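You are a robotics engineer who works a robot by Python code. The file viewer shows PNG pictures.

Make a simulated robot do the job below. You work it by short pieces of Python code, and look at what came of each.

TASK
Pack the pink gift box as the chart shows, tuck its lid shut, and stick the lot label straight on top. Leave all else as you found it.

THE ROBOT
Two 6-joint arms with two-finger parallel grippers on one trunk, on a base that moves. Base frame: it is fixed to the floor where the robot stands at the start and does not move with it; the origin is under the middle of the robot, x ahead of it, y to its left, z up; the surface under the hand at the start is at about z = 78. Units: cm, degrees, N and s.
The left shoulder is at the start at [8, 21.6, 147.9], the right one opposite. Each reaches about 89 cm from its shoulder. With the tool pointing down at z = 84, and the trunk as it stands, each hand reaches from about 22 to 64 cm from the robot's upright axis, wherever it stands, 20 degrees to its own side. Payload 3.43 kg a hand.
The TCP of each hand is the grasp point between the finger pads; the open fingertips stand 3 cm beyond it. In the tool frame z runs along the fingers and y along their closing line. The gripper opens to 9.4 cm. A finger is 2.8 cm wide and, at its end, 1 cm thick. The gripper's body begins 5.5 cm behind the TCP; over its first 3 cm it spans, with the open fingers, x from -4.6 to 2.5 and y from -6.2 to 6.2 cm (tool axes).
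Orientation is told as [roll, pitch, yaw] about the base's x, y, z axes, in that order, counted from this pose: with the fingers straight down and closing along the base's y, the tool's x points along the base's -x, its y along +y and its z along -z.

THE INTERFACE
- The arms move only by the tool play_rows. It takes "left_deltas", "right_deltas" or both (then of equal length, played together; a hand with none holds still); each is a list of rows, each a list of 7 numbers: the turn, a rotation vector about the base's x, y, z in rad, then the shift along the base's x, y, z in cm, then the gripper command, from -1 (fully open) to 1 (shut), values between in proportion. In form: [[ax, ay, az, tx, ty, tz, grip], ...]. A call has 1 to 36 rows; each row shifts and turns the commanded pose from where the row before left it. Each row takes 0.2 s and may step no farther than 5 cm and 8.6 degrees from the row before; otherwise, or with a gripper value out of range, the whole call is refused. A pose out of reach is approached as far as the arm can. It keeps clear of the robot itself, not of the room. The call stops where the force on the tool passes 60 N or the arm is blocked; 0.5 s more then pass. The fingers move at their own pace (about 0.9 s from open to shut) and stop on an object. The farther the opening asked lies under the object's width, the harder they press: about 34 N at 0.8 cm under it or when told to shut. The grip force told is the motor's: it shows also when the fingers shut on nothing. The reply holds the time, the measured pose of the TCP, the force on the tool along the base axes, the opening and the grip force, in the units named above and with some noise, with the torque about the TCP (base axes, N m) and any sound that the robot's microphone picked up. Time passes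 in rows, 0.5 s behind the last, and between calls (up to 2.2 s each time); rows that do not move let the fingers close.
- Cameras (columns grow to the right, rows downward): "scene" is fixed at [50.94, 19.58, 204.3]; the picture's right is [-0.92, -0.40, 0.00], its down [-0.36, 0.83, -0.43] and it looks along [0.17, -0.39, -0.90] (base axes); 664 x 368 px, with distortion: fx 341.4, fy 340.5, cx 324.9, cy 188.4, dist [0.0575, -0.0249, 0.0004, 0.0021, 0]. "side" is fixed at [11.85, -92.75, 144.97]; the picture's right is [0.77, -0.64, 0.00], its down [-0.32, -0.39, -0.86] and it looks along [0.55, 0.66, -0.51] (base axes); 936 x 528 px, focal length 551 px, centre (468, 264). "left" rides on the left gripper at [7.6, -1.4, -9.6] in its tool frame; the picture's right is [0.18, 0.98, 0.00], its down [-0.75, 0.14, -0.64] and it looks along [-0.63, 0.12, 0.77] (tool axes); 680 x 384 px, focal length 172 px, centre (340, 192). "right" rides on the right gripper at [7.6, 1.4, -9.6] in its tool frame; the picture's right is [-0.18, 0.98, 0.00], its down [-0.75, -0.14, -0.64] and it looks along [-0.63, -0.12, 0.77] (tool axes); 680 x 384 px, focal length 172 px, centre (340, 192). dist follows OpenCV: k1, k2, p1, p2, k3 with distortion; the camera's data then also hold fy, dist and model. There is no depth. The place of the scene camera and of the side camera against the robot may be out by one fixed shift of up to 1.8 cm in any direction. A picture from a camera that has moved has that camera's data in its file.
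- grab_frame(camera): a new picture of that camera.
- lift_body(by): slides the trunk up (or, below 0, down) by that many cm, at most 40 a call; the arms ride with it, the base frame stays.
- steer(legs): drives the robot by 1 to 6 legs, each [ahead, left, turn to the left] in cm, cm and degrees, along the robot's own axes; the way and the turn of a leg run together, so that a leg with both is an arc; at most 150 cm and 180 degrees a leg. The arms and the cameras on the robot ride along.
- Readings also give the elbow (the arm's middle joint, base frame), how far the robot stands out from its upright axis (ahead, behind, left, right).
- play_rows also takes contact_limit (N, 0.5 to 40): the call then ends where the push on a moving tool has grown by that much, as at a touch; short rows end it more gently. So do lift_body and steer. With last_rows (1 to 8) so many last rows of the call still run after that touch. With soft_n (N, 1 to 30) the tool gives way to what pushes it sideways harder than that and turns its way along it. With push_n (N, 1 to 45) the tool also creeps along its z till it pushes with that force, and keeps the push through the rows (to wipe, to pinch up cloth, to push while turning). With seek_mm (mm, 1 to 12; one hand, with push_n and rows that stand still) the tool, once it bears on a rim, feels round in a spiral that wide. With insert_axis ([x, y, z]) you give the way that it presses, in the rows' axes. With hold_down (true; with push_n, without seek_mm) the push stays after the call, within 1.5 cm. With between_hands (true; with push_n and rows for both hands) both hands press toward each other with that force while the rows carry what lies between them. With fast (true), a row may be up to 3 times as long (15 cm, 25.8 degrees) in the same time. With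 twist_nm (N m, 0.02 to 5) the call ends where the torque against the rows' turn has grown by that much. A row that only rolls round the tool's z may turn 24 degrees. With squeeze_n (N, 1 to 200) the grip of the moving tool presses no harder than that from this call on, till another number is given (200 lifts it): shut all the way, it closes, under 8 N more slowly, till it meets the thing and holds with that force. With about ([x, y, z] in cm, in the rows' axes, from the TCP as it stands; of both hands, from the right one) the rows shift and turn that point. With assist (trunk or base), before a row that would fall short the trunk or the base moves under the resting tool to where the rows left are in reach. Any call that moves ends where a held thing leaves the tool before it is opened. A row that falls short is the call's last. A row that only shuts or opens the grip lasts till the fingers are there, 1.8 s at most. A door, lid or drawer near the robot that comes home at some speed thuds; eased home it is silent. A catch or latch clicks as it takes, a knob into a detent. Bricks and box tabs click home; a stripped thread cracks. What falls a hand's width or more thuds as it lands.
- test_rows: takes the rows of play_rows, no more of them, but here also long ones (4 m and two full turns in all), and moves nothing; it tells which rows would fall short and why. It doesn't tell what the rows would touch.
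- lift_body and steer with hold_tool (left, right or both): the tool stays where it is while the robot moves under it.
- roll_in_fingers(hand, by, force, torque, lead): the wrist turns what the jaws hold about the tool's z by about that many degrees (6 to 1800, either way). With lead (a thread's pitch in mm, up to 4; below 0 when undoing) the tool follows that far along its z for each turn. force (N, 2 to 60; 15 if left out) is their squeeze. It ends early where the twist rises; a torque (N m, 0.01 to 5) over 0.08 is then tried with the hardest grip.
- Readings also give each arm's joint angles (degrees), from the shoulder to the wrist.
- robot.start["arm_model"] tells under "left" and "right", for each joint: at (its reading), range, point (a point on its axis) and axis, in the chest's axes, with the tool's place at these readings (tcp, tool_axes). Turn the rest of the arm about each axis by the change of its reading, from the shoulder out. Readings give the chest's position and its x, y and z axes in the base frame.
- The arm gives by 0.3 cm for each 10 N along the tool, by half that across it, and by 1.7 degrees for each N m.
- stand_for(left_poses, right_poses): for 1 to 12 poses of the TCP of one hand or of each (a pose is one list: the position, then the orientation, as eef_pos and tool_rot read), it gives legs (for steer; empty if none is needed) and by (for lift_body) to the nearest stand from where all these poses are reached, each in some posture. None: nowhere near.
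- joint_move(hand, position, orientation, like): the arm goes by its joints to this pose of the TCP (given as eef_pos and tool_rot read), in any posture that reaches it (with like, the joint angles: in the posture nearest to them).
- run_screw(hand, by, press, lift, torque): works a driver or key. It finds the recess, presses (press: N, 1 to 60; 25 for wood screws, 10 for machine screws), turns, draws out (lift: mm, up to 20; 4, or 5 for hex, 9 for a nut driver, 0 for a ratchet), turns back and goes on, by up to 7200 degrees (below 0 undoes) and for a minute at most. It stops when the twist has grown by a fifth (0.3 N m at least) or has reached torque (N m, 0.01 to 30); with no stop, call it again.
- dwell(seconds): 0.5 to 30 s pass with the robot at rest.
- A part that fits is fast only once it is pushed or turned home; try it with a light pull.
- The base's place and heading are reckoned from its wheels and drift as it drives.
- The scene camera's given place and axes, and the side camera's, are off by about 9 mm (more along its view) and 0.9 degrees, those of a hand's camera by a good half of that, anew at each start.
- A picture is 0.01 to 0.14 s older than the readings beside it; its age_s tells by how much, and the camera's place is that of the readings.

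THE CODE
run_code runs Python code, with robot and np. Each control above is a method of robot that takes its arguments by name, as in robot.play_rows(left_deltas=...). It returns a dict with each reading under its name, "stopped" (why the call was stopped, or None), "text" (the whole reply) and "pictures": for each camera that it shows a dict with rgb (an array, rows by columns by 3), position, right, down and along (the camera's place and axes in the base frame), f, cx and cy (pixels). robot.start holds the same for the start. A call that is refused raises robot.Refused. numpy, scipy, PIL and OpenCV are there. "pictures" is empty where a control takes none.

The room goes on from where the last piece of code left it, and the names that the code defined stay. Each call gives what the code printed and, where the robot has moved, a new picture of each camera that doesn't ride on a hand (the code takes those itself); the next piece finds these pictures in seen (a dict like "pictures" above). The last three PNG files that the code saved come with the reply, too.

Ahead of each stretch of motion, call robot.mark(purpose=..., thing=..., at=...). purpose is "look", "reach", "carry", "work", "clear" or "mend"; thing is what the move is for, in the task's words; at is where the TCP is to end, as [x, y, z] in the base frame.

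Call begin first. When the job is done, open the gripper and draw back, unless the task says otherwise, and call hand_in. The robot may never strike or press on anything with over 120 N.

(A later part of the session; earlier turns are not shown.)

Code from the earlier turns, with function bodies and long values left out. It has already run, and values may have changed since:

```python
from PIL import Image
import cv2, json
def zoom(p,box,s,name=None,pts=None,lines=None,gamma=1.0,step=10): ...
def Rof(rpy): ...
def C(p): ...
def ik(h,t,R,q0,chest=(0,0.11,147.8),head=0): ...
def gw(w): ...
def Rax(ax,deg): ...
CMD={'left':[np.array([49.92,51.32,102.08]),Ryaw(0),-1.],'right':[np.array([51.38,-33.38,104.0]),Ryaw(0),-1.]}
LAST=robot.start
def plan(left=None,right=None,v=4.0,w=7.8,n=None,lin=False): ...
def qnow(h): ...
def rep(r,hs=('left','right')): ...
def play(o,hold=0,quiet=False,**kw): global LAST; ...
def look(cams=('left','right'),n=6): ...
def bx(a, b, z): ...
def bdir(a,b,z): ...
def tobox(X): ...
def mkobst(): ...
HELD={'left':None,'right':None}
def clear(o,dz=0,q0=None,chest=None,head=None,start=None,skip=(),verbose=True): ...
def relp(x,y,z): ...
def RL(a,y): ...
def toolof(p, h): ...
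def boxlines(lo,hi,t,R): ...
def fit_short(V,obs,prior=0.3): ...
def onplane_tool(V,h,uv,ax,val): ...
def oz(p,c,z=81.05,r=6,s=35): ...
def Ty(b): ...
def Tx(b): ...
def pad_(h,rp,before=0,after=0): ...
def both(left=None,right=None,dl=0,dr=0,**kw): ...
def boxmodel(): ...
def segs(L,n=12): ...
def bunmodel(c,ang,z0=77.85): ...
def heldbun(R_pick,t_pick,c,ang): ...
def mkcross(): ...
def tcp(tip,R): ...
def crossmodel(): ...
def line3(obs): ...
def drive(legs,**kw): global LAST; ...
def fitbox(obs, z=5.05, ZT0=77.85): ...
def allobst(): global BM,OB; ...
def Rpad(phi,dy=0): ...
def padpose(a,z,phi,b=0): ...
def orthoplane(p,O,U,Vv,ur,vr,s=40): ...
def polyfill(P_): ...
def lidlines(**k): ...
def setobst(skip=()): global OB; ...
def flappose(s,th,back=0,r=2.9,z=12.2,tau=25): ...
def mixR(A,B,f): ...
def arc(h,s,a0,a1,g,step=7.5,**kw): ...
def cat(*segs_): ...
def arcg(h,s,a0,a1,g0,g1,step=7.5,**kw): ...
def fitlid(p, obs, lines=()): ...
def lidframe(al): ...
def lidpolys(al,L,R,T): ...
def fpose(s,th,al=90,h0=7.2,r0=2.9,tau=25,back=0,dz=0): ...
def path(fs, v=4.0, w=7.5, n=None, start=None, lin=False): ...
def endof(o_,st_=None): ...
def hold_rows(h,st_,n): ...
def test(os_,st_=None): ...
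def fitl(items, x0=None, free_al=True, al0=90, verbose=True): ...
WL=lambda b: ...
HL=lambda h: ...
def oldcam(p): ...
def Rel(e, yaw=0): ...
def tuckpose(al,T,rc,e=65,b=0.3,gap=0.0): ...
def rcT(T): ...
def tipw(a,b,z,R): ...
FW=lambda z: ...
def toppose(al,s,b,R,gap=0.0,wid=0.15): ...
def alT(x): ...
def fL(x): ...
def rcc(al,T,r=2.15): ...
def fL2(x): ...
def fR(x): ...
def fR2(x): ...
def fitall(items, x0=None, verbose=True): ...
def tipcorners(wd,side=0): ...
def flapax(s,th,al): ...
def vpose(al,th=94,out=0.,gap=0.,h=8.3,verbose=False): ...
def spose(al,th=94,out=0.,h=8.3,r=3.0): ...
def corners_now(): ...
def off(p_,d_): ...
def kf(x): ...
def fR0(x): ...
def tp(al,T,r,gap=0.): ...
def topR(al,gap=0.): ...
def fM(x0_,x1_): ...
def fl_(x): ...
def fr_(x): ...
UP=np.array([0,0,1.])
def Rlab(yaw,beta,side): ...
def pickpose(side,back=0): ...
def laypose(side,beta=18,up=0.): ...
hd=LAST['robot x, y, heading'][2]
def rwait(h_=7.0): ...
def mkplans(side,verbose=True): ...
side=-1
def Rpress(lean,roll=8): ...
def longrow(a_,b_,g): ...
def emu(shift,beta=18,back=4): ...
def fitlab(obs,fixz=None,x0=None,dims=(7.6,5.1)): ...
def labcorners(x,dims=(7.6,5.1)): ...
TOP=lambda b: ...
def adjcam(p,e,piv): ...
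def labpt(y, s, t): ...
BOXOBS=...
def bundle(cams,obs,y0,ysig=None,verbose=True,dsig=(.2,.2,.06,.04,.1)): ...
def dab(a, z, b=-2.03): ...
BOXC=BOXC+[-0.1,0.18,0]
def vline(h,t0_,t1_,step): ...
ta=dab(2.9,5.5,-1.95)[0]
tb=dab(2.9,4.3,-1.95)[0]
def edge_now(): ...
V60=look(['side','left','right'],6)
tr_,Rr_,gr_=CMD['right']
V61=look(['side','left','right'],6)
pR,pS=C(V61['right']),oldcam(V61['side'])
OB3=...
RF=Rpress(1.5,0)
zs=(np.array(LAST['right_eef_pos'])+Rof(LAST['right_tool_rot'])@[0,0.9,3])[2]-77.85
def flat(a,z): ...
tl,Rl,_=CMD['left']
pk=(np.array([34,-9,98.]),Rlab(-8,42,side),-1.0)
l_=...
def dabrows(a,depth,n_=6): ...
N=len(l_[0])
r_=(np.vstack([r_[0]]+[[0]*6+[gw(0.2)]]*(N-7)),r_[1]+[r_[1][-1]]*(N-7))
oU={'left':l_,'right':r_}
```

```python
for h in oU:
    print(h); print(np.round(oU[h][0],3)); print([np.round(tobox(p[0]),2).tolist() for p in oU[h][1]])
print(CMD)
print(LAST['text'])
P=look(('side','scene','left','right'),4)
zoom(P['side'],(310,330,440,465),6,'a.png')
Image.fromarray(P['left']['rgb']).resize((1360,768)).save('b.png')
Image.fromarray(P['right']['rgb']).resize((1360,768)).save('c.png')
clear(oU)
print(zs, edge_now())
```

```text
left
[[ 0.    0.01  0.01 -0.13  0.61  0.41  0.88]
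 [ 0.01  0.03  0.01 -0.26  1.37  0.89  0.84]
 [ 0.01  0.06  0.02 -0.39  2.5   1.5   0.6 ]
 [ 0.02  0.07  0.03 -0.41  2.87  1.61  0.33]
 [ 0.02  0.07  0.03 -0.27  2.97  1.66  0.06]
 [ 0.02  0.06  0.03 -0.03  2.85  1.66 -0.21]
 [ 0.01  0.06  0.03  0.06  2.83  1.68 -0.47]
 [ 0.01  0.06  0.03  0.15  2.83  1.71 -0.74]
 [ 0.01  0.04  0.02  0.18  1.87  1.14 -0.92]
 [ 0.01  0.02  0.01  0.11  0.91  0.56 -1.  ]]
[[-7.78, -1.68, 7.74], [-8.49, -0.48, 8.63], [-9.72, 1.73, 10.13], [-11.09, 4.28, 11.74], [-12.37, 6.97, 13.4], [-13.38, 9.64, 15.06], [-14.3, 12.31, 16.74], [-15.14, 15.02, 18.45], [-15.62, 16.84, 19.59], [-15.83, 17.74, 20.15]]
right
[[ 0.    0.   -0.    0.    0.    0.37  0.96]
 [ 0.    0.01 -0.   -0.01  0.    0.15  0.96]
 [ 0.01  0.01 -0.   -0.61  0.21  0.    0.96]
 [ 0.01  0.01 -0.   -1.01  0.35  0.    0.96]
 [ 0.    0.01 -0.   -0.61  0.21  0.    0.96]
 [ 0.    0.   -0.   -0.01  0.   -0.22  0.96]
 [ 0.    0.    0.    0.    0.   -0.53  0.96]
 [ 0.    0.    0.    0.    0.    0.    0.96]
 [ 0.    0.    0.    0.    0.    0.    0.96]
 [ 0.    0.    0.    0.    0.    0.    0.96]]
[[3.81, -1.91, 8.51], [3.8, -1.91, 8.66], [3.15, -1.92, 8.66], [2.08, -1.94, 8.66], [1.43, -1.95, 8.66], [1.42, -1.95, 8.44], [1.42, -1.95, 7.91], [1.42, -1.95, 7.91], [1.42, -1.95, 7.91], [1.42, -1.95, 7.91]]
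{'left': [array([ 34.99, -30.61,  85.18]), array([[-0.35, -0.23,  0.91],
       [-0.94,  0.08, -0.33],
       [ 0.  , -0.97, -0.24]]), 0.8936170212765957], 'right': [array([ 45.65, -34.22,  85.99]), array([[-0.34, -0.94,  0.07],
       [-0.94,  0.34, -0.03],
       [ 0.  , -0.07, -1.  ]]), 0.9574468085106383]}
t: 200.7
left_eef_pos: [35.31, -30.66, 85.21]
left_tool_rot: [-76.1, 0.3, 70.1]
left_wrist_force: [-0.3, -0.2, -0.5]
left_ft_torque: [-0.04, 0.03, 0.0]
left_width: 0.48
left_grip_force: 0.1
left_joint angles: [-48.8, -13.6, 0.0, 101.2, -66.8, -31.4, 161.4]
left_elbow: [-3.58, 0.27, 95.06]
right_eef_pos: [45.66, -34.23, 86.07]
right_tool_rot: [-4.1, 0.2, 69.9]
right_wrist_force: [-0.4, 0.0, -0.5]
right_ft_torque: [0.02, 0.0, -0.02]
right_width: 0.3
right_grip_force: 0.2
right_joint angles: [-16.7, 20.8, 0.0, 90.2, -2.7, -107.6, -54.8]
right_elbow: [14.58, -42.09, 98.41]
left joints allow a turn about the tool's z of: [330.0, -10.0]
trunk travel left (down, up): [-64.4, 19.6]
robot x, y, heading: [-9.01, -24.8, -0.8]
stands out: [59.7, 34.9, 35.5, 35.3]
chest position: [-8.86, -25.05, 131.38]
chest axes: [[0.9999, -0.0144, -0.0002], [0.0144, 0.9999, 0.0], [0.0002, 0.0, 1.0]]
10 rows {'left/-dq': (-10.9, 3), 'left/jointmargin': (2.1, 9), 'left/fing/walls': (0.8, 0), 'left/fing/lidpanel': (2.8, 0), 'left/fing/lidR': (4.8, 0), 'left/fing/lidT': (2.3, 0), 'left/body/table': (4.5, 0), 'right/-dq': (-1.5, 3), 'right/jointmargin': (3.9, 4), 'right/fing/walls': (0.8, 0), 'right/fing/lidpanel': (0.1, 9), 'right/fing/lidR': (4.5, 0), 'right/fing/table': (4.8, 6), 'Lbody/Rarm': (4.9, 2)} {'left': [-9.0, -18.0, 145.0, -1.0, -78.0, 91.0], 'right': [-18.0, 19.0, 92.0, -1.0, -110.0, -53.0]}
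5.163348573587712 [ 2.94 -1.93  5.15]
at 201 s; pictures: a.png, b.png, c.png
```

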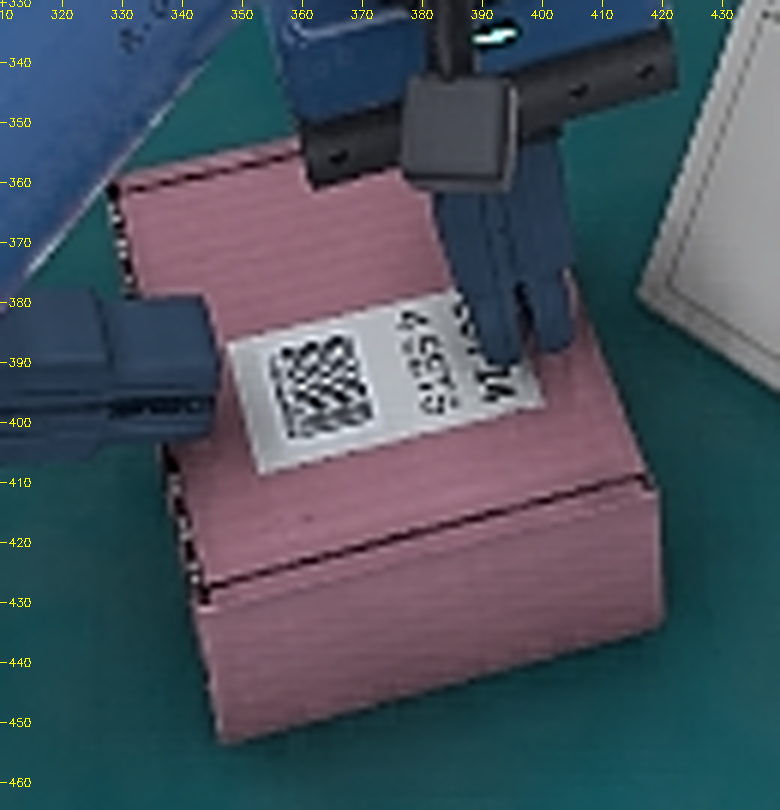

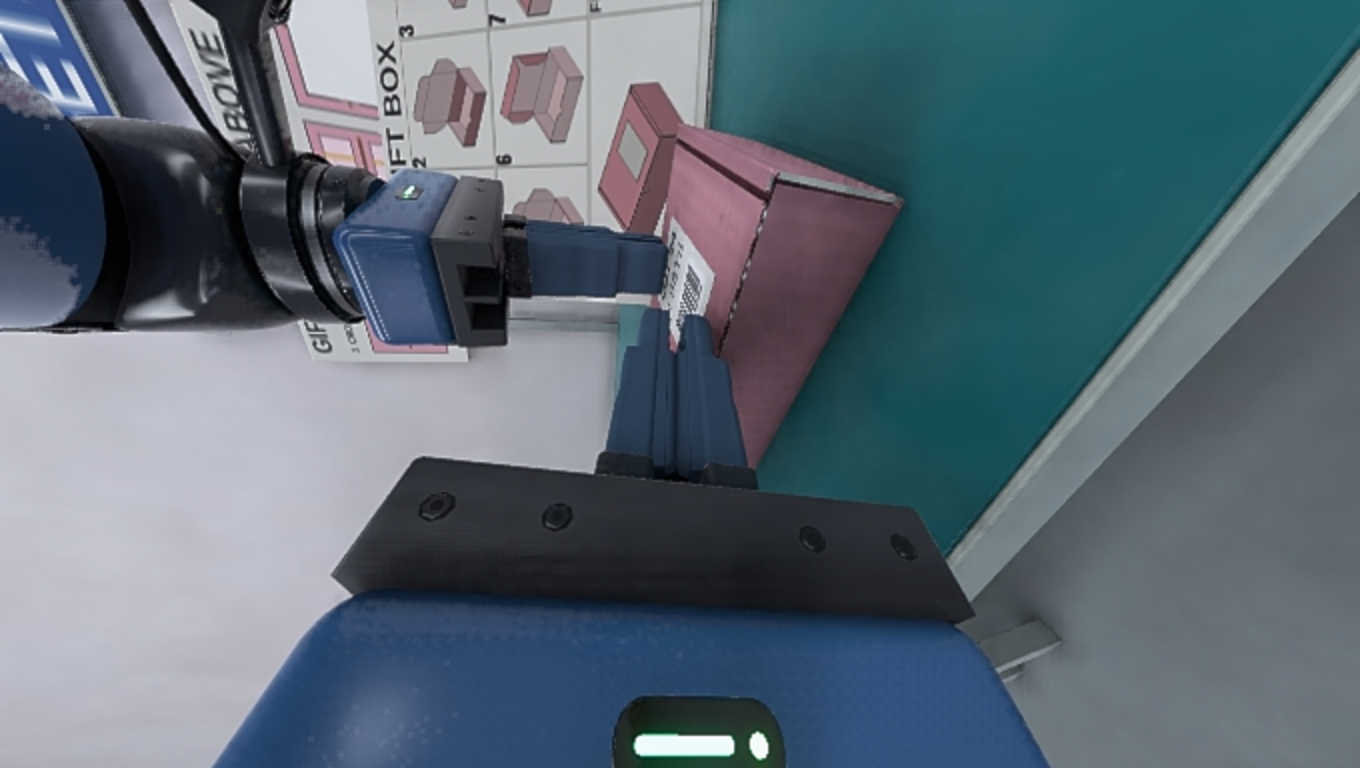

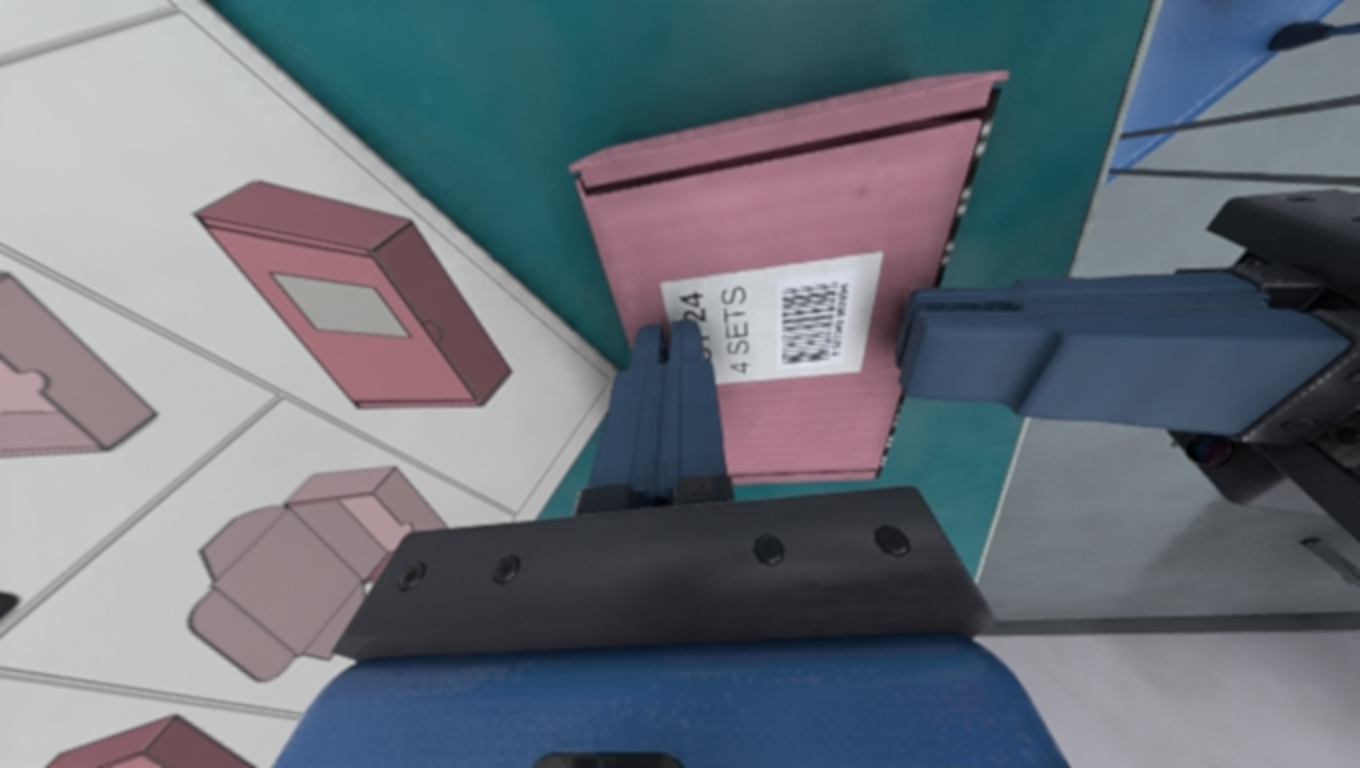

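```python
pe=oU['left'][1][-1]
robot.mark(purpose='work',thing='lot label (press it down; left hand draws back)',at=[float(x) for x in oU['right'][1][-1][0]])
r=play(oU)
print(edge_now())
```

```text
t 203.1 stopped None chest [-8.86, -25.05, 131.38] base [-9.01, -24.8, -0.8]
left [34.29, -9.02, 98.11] [-48.4, 0.2, 82.0] dpos [ 0.29 -0.02  0.11] drot [-0.25 -0.37  0.  ] F [-0.8, -0.2, -0.4] T [-0.03, 0.01, 0.02] w 9.4 0.1 q [-8.9, -17.8, 0.0, 144.6, -1.3, -78.5, 91.6]
right [43.36, -33.44, 85.91] [-1.7, -0.3, 69.6] dpos [-0.03 -0.01  0.15] drot [ 0.21 -0.29 -0.21] F [0.9, -0.2, 1.8] T [-0.03, -0.01, 0.02] w 0.24 0.2 q [-17.6, 18.7, 0.0, 93.1, -0.9, -110.3, -53.2]
["left joints allow a turn about the tool's z of: [260.0, -80.0]", "right joints allow a turn about the tool's z of: [220.0, -110.0]"]
[ 0.38 -1.95  5.03]
at 203 s; pictures: scene, side
```

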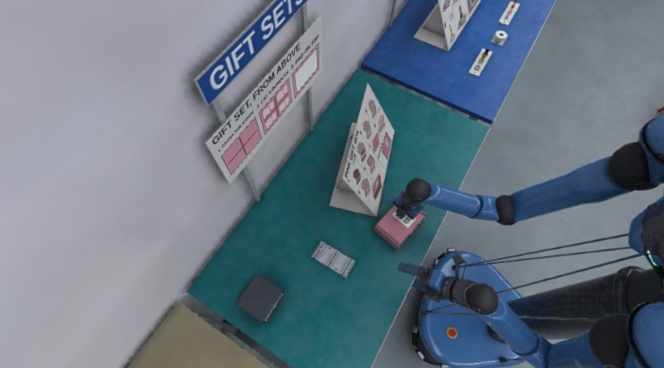

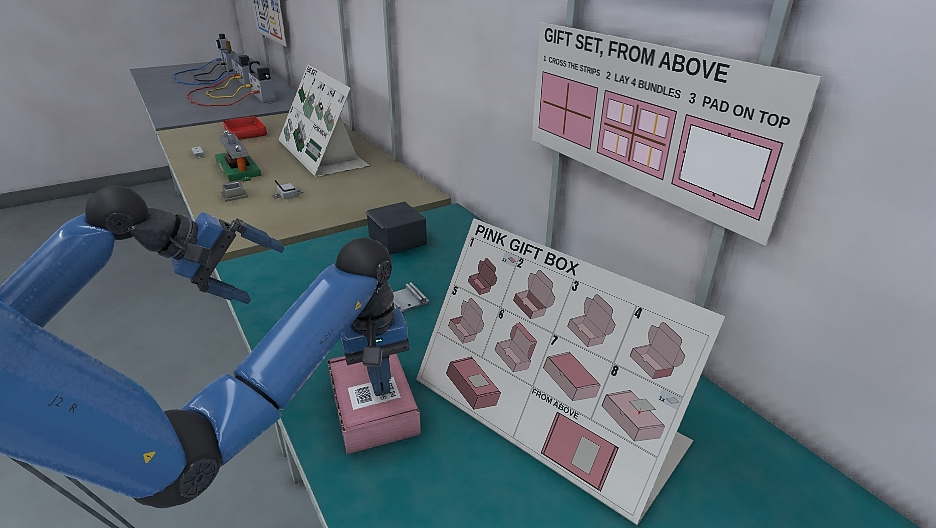

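```python
t1_,R1_=flat(1.5,zs-0.45); g_=CMD['right'][2]
robot.mark(purpose='work',thing='lot label',at=[float(x) for x in t1_])
r=play(plan(right=[(t1_,R1_,g_)],n=1,lin=True),hold=1); print(edge_now())
F1=r['right_wrist_force'][2]+0.5
print('F',F1)
if F1<11:
    d=0.55 if F1>4.5 else 0.6
    o={'right':dabrows(-0.2,d,7)}
    clear(o)
    robot.mark(purpose='work',thing='lot label',at=[float(x) for x in o['right'][1][-1][0]])
    r=play(o,hold=1); print(edge_now())
P=look(('side','left','right'),4)
zoom(P['side'],(310,330,440,465),6,'a.png')
Image.fromarray(P['right']['rgb']).resize((1360,768)).save('c.png')
```

```text
t 203.6 stopped None chest [-9.03, -24.97, 131.32] base [-9.01, -24.8, -0.8]
right [43.49, -33.47, 85.83] [-1.7, -0.2, 69.6] dpos [ 0.1  -0.04  0.27] drot [ 0.12 -0.26 -0.21] F [-0.2, -0.1, 5.8] T [-0.06, -0.07, -0.01] w 0.29 0.4 q [-17.6, 18.7, 0.0, 92.9, -0.9, -110.0, -53.2]
["right joints allow a turn about the tool's z of: [220.0, -110.0]"]
[ 0.51 -1.94  4.95]
F 6.3
7 rows {'left/-dq': (-0.3, 0), 'left/jointmargin': (2.3, 6), 'right/-dq': (-1.6, 3), 'right/jointmargin': (2.8, 4), 'right/fing/walls': (3.1, 0), 'right/fing/lidpanel': (0.2, 6), 'right/fing/lidR': (4.5, 6), 'right/fing/lidT': (4.1, 6), 'right/fing/table': (4.5, 6)} {'right': [-19.0, 17.0, 95.0, -1.0, -110.0, -52.0]}
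t 205.4 stopped None chest [-9.05, -24.98, 131.32] base [-9.01, -24.8, -0.8]
right [41.76, -32.85, 85.75] [-1.7, -0.3, 69.6] dpos [-0.04 -0.01  0.29] drot [ 0.21 -0.29 -0.21] F [-0.2, 0.9, 5.9] T [-0.1, -0.02, 0.03] w 0.31 0.5 q [-18.9, 16.7, 0.0, 95.7, -1.0, -110.8, -52.0]
["right joints allow a turn about the tool's z of: [220.0, -120.0]"]
[-1.32 -1.95  4.87]
at 205 s; pictures: scene, side, a.png, c.png
```

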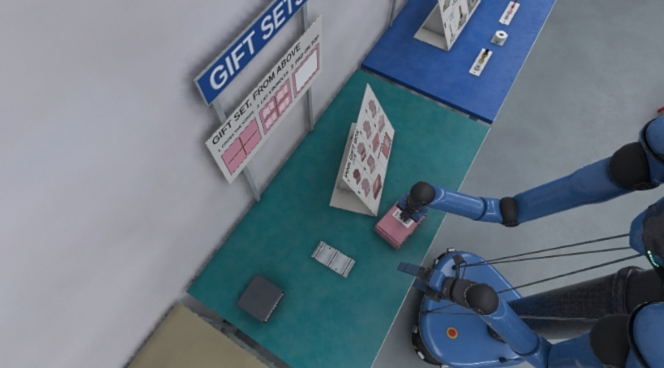

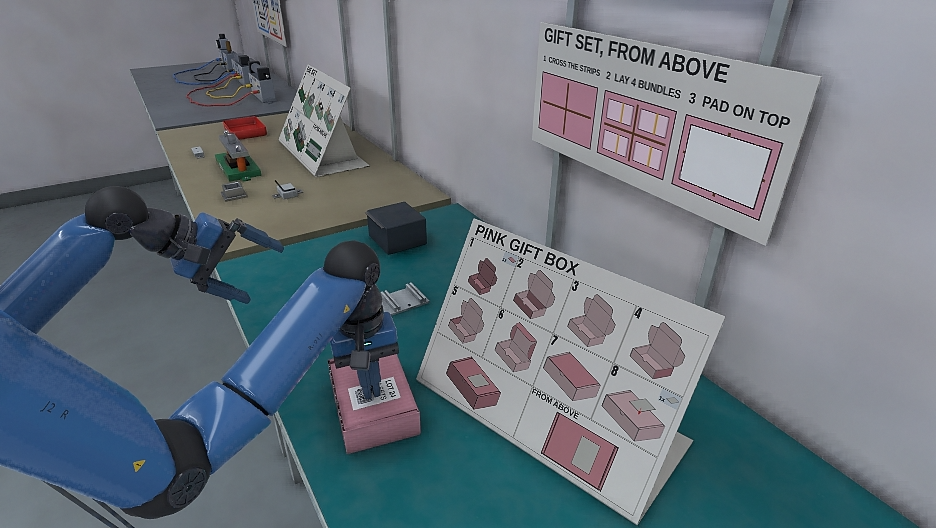

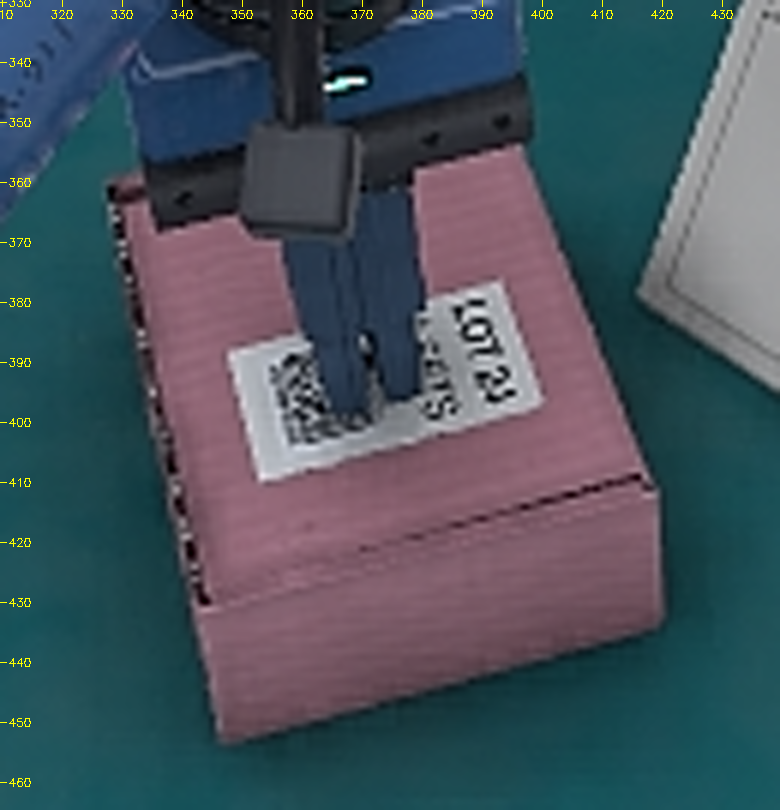

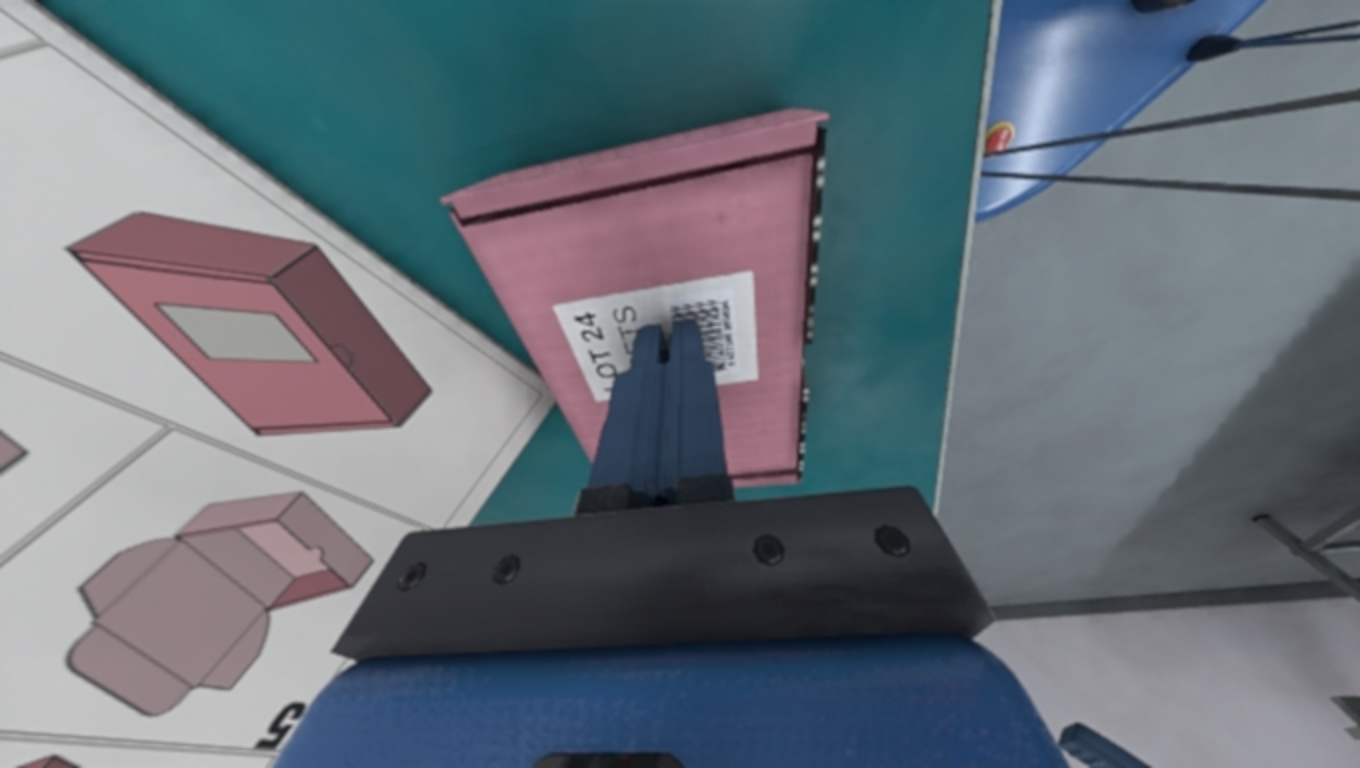

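```python
for a_,d_ in ((-1.6,0.63),(-2.8,0.70)):
    o={'right':dabrows(a_,d_,6)}
    clear(o); test([o])
    robot.mark(purpose='work',thing='lot label',at=[float(x) for x in o['right'][1][-1][0]])
    r=play(o,hold=1); print(edge_now())
    if r['stopped'] or r['right_wrist_force'][2]>11: break
P=look(('side','left','right'),4)
zoom(P['side'],(310,330,440,465),6,'a.png')
Image.fromarray(P['right']['rgb']).resize((1360,768)).save('c.png')
```

```text
6 rows {'left/-dq': (-0.4, 0), 'left/jointmargin': (2.3, 0), 'right/-dq': (-1.3, 5), 'right/jointmargin': (2.1, 3), 'right/fing/walls': (2.7, 5), 'right/fing/lidpanel': (0.1, 5), 'right/fing/lidR': (4.4, 5), 'right/fing/lidT': (2.8, 5), 'right/fing/table': (4.5, 5)} {'right': [-20.0, 15.0, 97.0, -1.0, -111.0, -51.0]}
merge 1 every row is in reach
t 207.0 stopped None chest [-9.08, -24.99, 131.33] base [-9.01, -24.8, -0.8]
right [40.47, -32.43, 85.82] [-1.7, -0.2, 69.6] dpos [-0.01 -0.07  0.44] drot [ 0.12 -0.26 -0.21] F [-0.5, -0.4, 7.6] T [-0.1, -0.01, 0.01] w 0.26 0.1 q [-20.1, 15.0, 0.0, 98.1, -1.1, -111.5, -50.8]
["right joints allow a turn about the tool's z of: [220.0, -120.0]"]
[-2.68 -2.01  4.94]
6 rows {'left/-dq': (-0.4, 0), 'left/jointmargin': (2.4, 5), 'right/-dq': (-1.4, 5), 'right/jointmargin': (1.5, 3), 'right/fing/walls': (1.5, 5), 'right/fing/lidpanel': (0.1, 5), 'right/fing/lidR': (4.4, 4), 'right/fing/lidT': (1.7, 5), 'right/fing/table': (4.4, 5)} {'right': [-21.0, 14.0, 99.0, -1.0, -111.0, -50.0]}
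merge 1 every row is in reach
t 208.6 stopped None chest [-9.08, -24.95, 131.33] base [-9.01, -24.79, -0.8]
right [39.43, -32.09, 85.7] [-1.7, -0.3, 69.6] dpos [ 0.07 -0.14  0.39] drot [ 0.21 -0.29 -0.21] F [0.7, 0.9, 7.2] T [-0.14, 0.03, -0.02] w 0.24 0.1 q [-20.9, 13.5, 0.0, 100.0, -1.0, -112.0, -50.0]
["right joints allow a turn about the tool's z of: [220.0, -120.0]"]
[-3.77 -2.04  4.82]
at 209 s; pictures: scene, side, a.png, c.png
```

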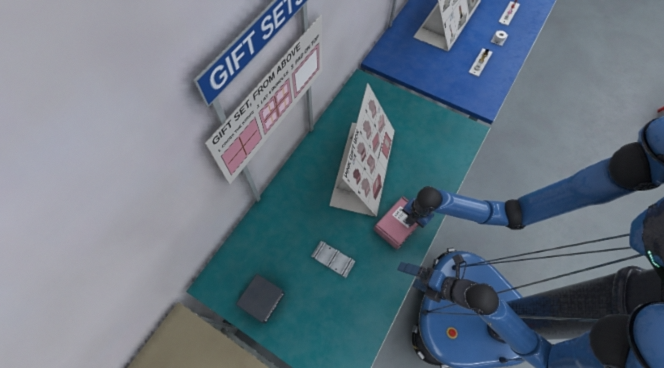

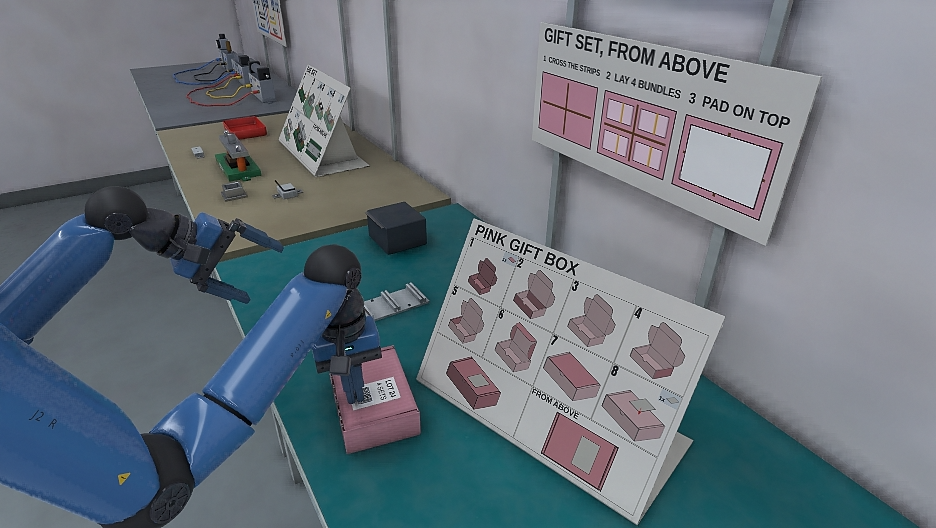

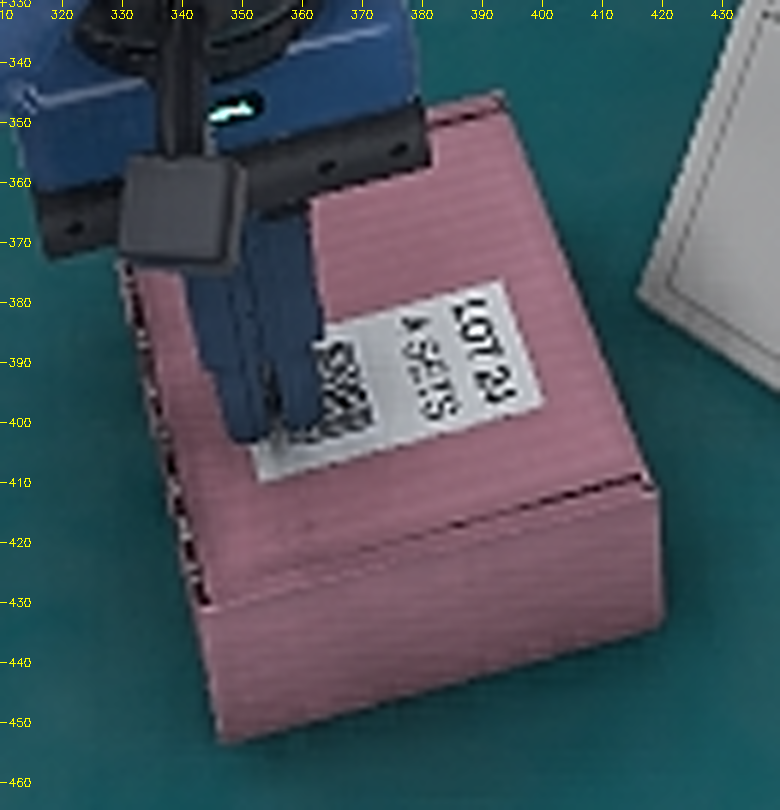

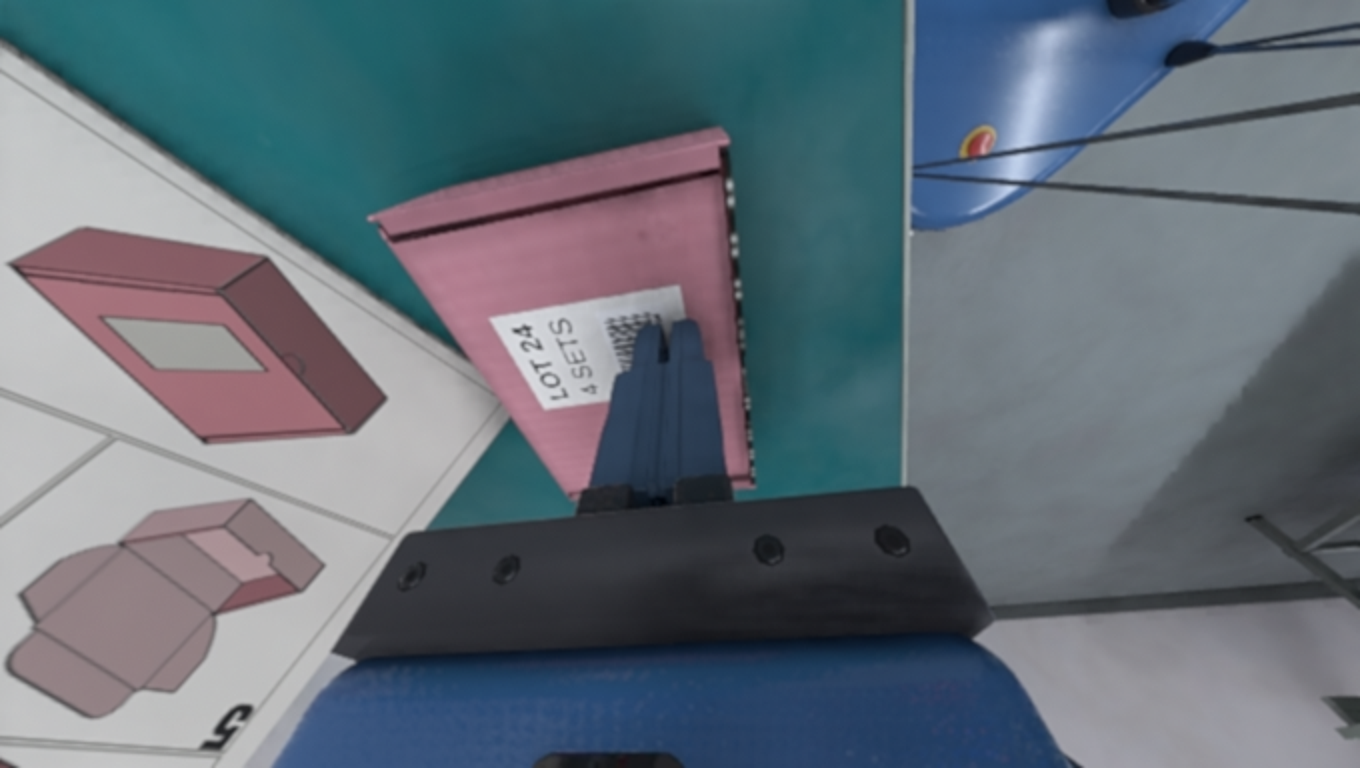

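```python
t0_,Rr_,g_=CMD['right']
Re_=Rpress(32,0)
wp=[(t0_+np.array([0,0,1.6]),Rax(bdir(0,1,0),-3)@Rr_,g_),
    (t0_+np.array([-0.6,-0.4,5.5]),mixR(Rr_,Re_,0.5),0.2),
    (np.array([36.0,-35.0,98.5]),Re_,-1.0)]
oE=plan(right=wp,v=3.0,w=6.0)
print(np.round(oE['right'][0],2))
print([np.round(tobox(p[0]+3*p[1][:,2]),2).tolist() for p in oE['right'][1]])
clear(oE); test([oE])
```

```text
[[-0.01 -0.02  0.    0.    0.    0.76  0.96]
 [-0.02 -0.05 -0.   -0.02 -0.01  1.45  0.85]
 [-0.03 -0.08  0.   -0.2  -0.13  1.49  0.54]
 [-0.03 -0.09 -0.   -0.34 -0.23  1.61  0.23]
 [-0.03 -0.08  0.   -0.55 -0.47  2.1  -0.15]
 [-0.03 -0.08  0.   -0.9  -0.88  2.49 -0.55]
 [-0.02 -0.06 -0.   -0.89 -0.89  2.2  -0.86]
 [-0.01 -0.03  0.   -0.45 -0.45  1.08 -1.  ]]
[[-2.73, -1.95, 5.22], [-2.57, -1.97, 6.68], [-2.46, -2.16, 8.22], [-2.44, -2.5, 9.9], [-2.54, -3.12, 12.08], [-2.85, -4.26, 14.67], [-3.2, -5.4, 16.98], [-3.39, -5.98, 18.11]]
8 rows {'left/-dq': (-0.3, 0), 'left/jointmargin': (2.4, 7), 'right/-dq': (-6.0, 5), 'right/jointmargin': (2.7, 1), 'right/fing/walls': (1.6, 0), 'right/fing/lidpanel': (0.4, 0), 'right/fing/lidR': (4.4, 0), 'right/fing/lidT': (2.2, 0)} {'right': [-30.0, 5.0, 132.0, -26.0, -112.0, -55.0]}
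merge 1 every row is in reach
at 209 s; pictures: scene, side
```

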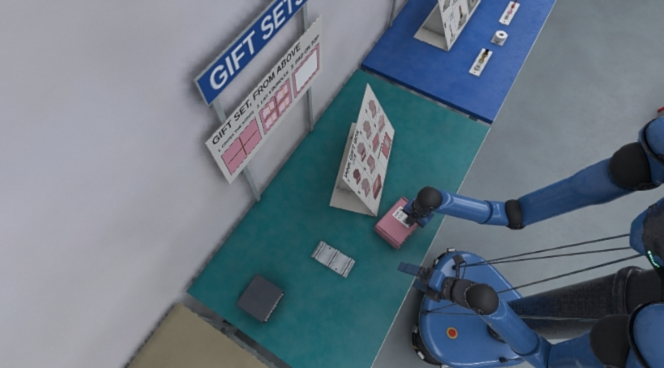

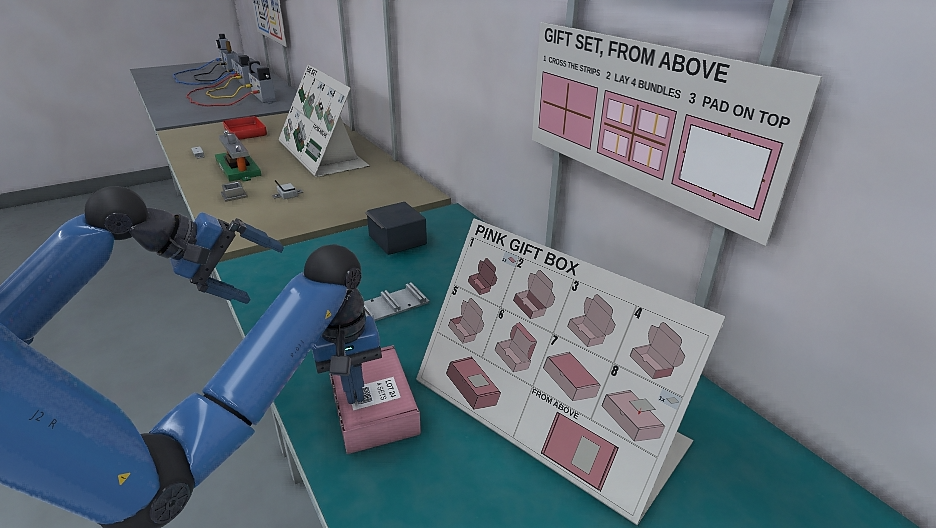

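```python
robot.mark(purpose='clear',thing='pink gift box',at=[36.0,-35.0,98.5])
r=play(oE)
P=look(('side','scene','left','right'),8)
zoom(P['side'],(310,330,440,465),7,'a.png')
Image.fromarray(P['left']['rgb']).resize((1360,768),Image.BICUBIC).save('b.png')
Image.fromarray(P['right']['rgb']).resize((1360,768),Image.BICUBIC).save('c.png')
```

```text
t 210.7 stopped None chest [-8.96, -24.94, 131.32] base [-9.01, -24.8, -0.8]
right [36.04, -35.07, 98.33] [-32.0, 0.1, 69.9] dpos [ 0.04 -0.07 -0.17] drot [-0.09  0.03  0.09] F [0.1, 0.2, 0.1] T [0.02, 0.0, -0.03] w 9.37 0.1 q [-30.3, 4.5, 0.0, 131.7, -25.9, -112.0, -55.5]
["right joints allow a turn about the tool's z of: [220.0, -110.0]"]
at 211 s; pictures: scene, side, a.png, b.png, c.png
```

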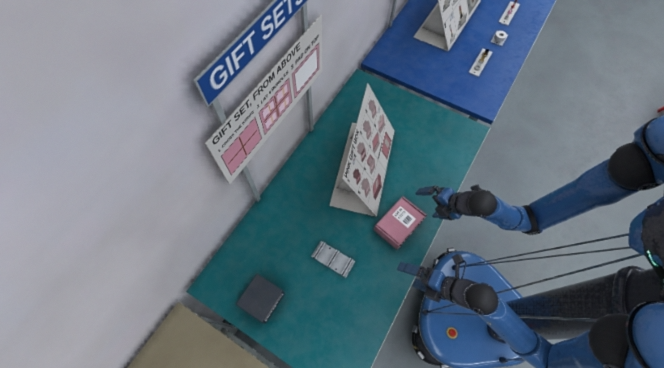

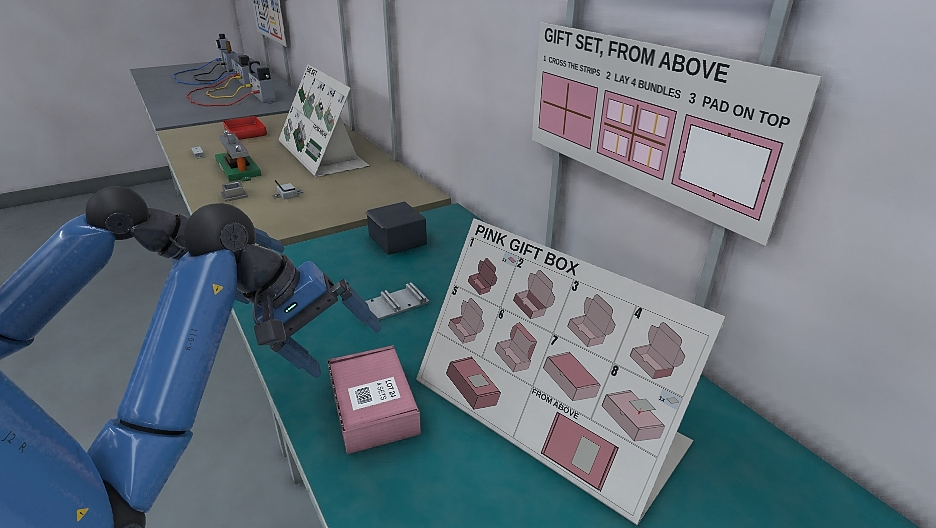

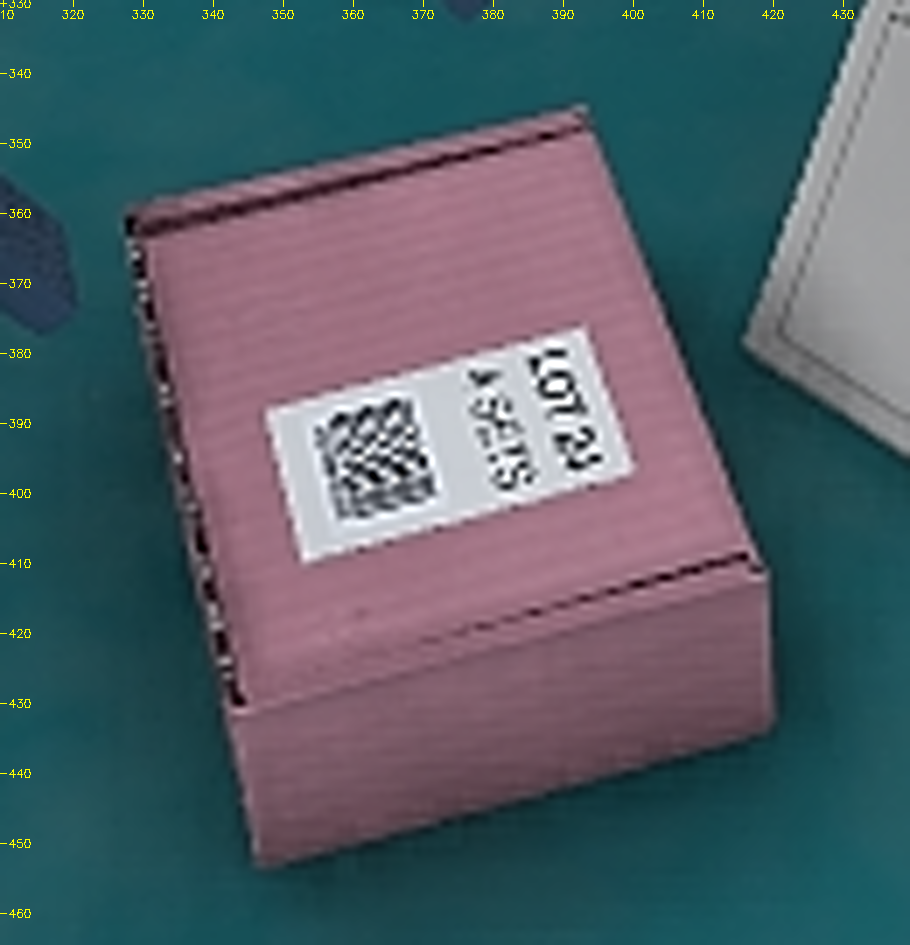

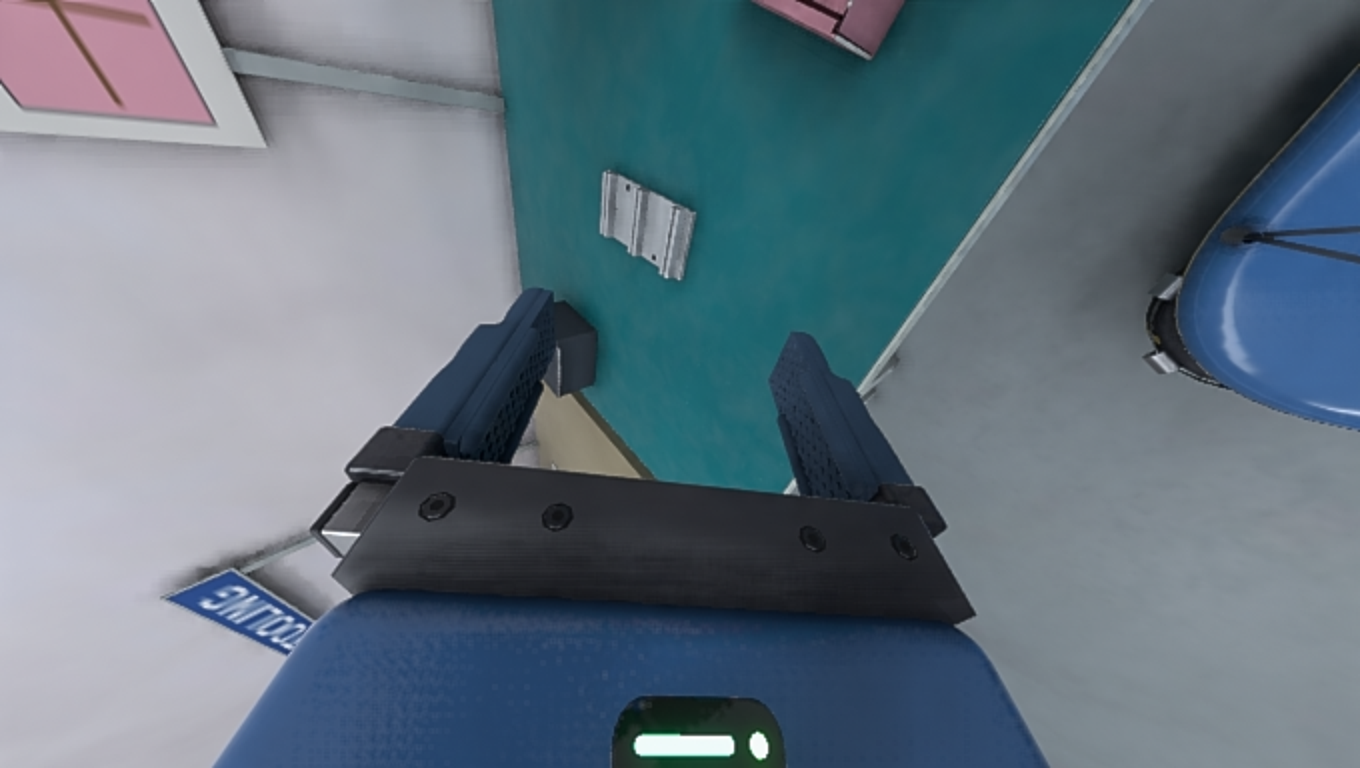

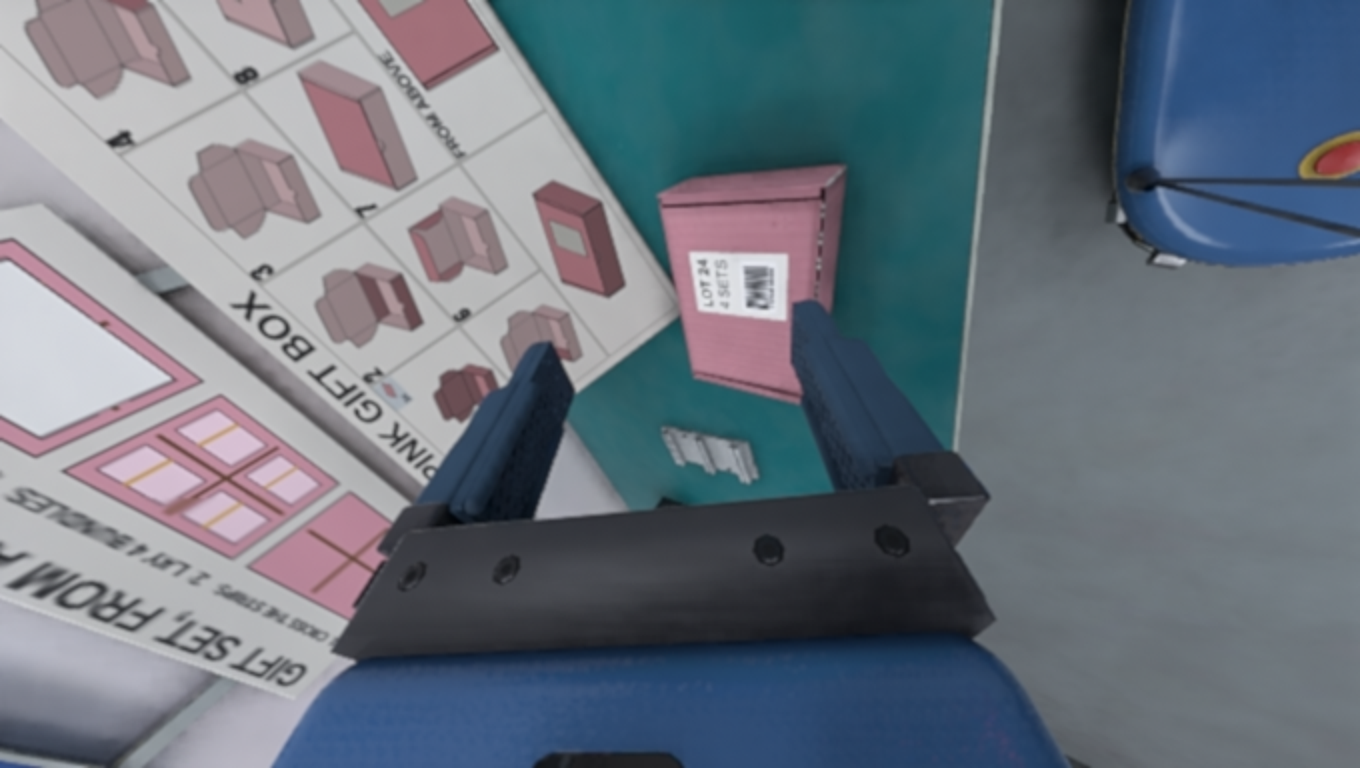

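```python
S=robot.start['pictures']
print(list(S))
def sbs(cam,box,s,name):
    A=cv2.resize(S[cam]['rgb'][box[1]:box[3],box[0]:box[2]],None,fx=s,fy=s,interpolation=cv2.INTER_CUBIC)
    B=cv2.resize(P[cam]['rgb'][box[1]:box[3],box[0]:box[2]],None,fx=s,fy=s,interpolation=cv2.INTER_CUBIC)
    Image.fromarray(np.hstack([A,B]).astype(np.uint8)).save(name)
sbs('scene',(180,60,500,368),2.4,'a.png')
sbs('side',(230,170,740,528),1.6,'b.png')
zoom(P['right'],(315,70,440,215),7,'c.png')
```

```text
['scene', 'right', 'left', 'side']
at 211 s; pictures: a.png, b.png, c.png
```

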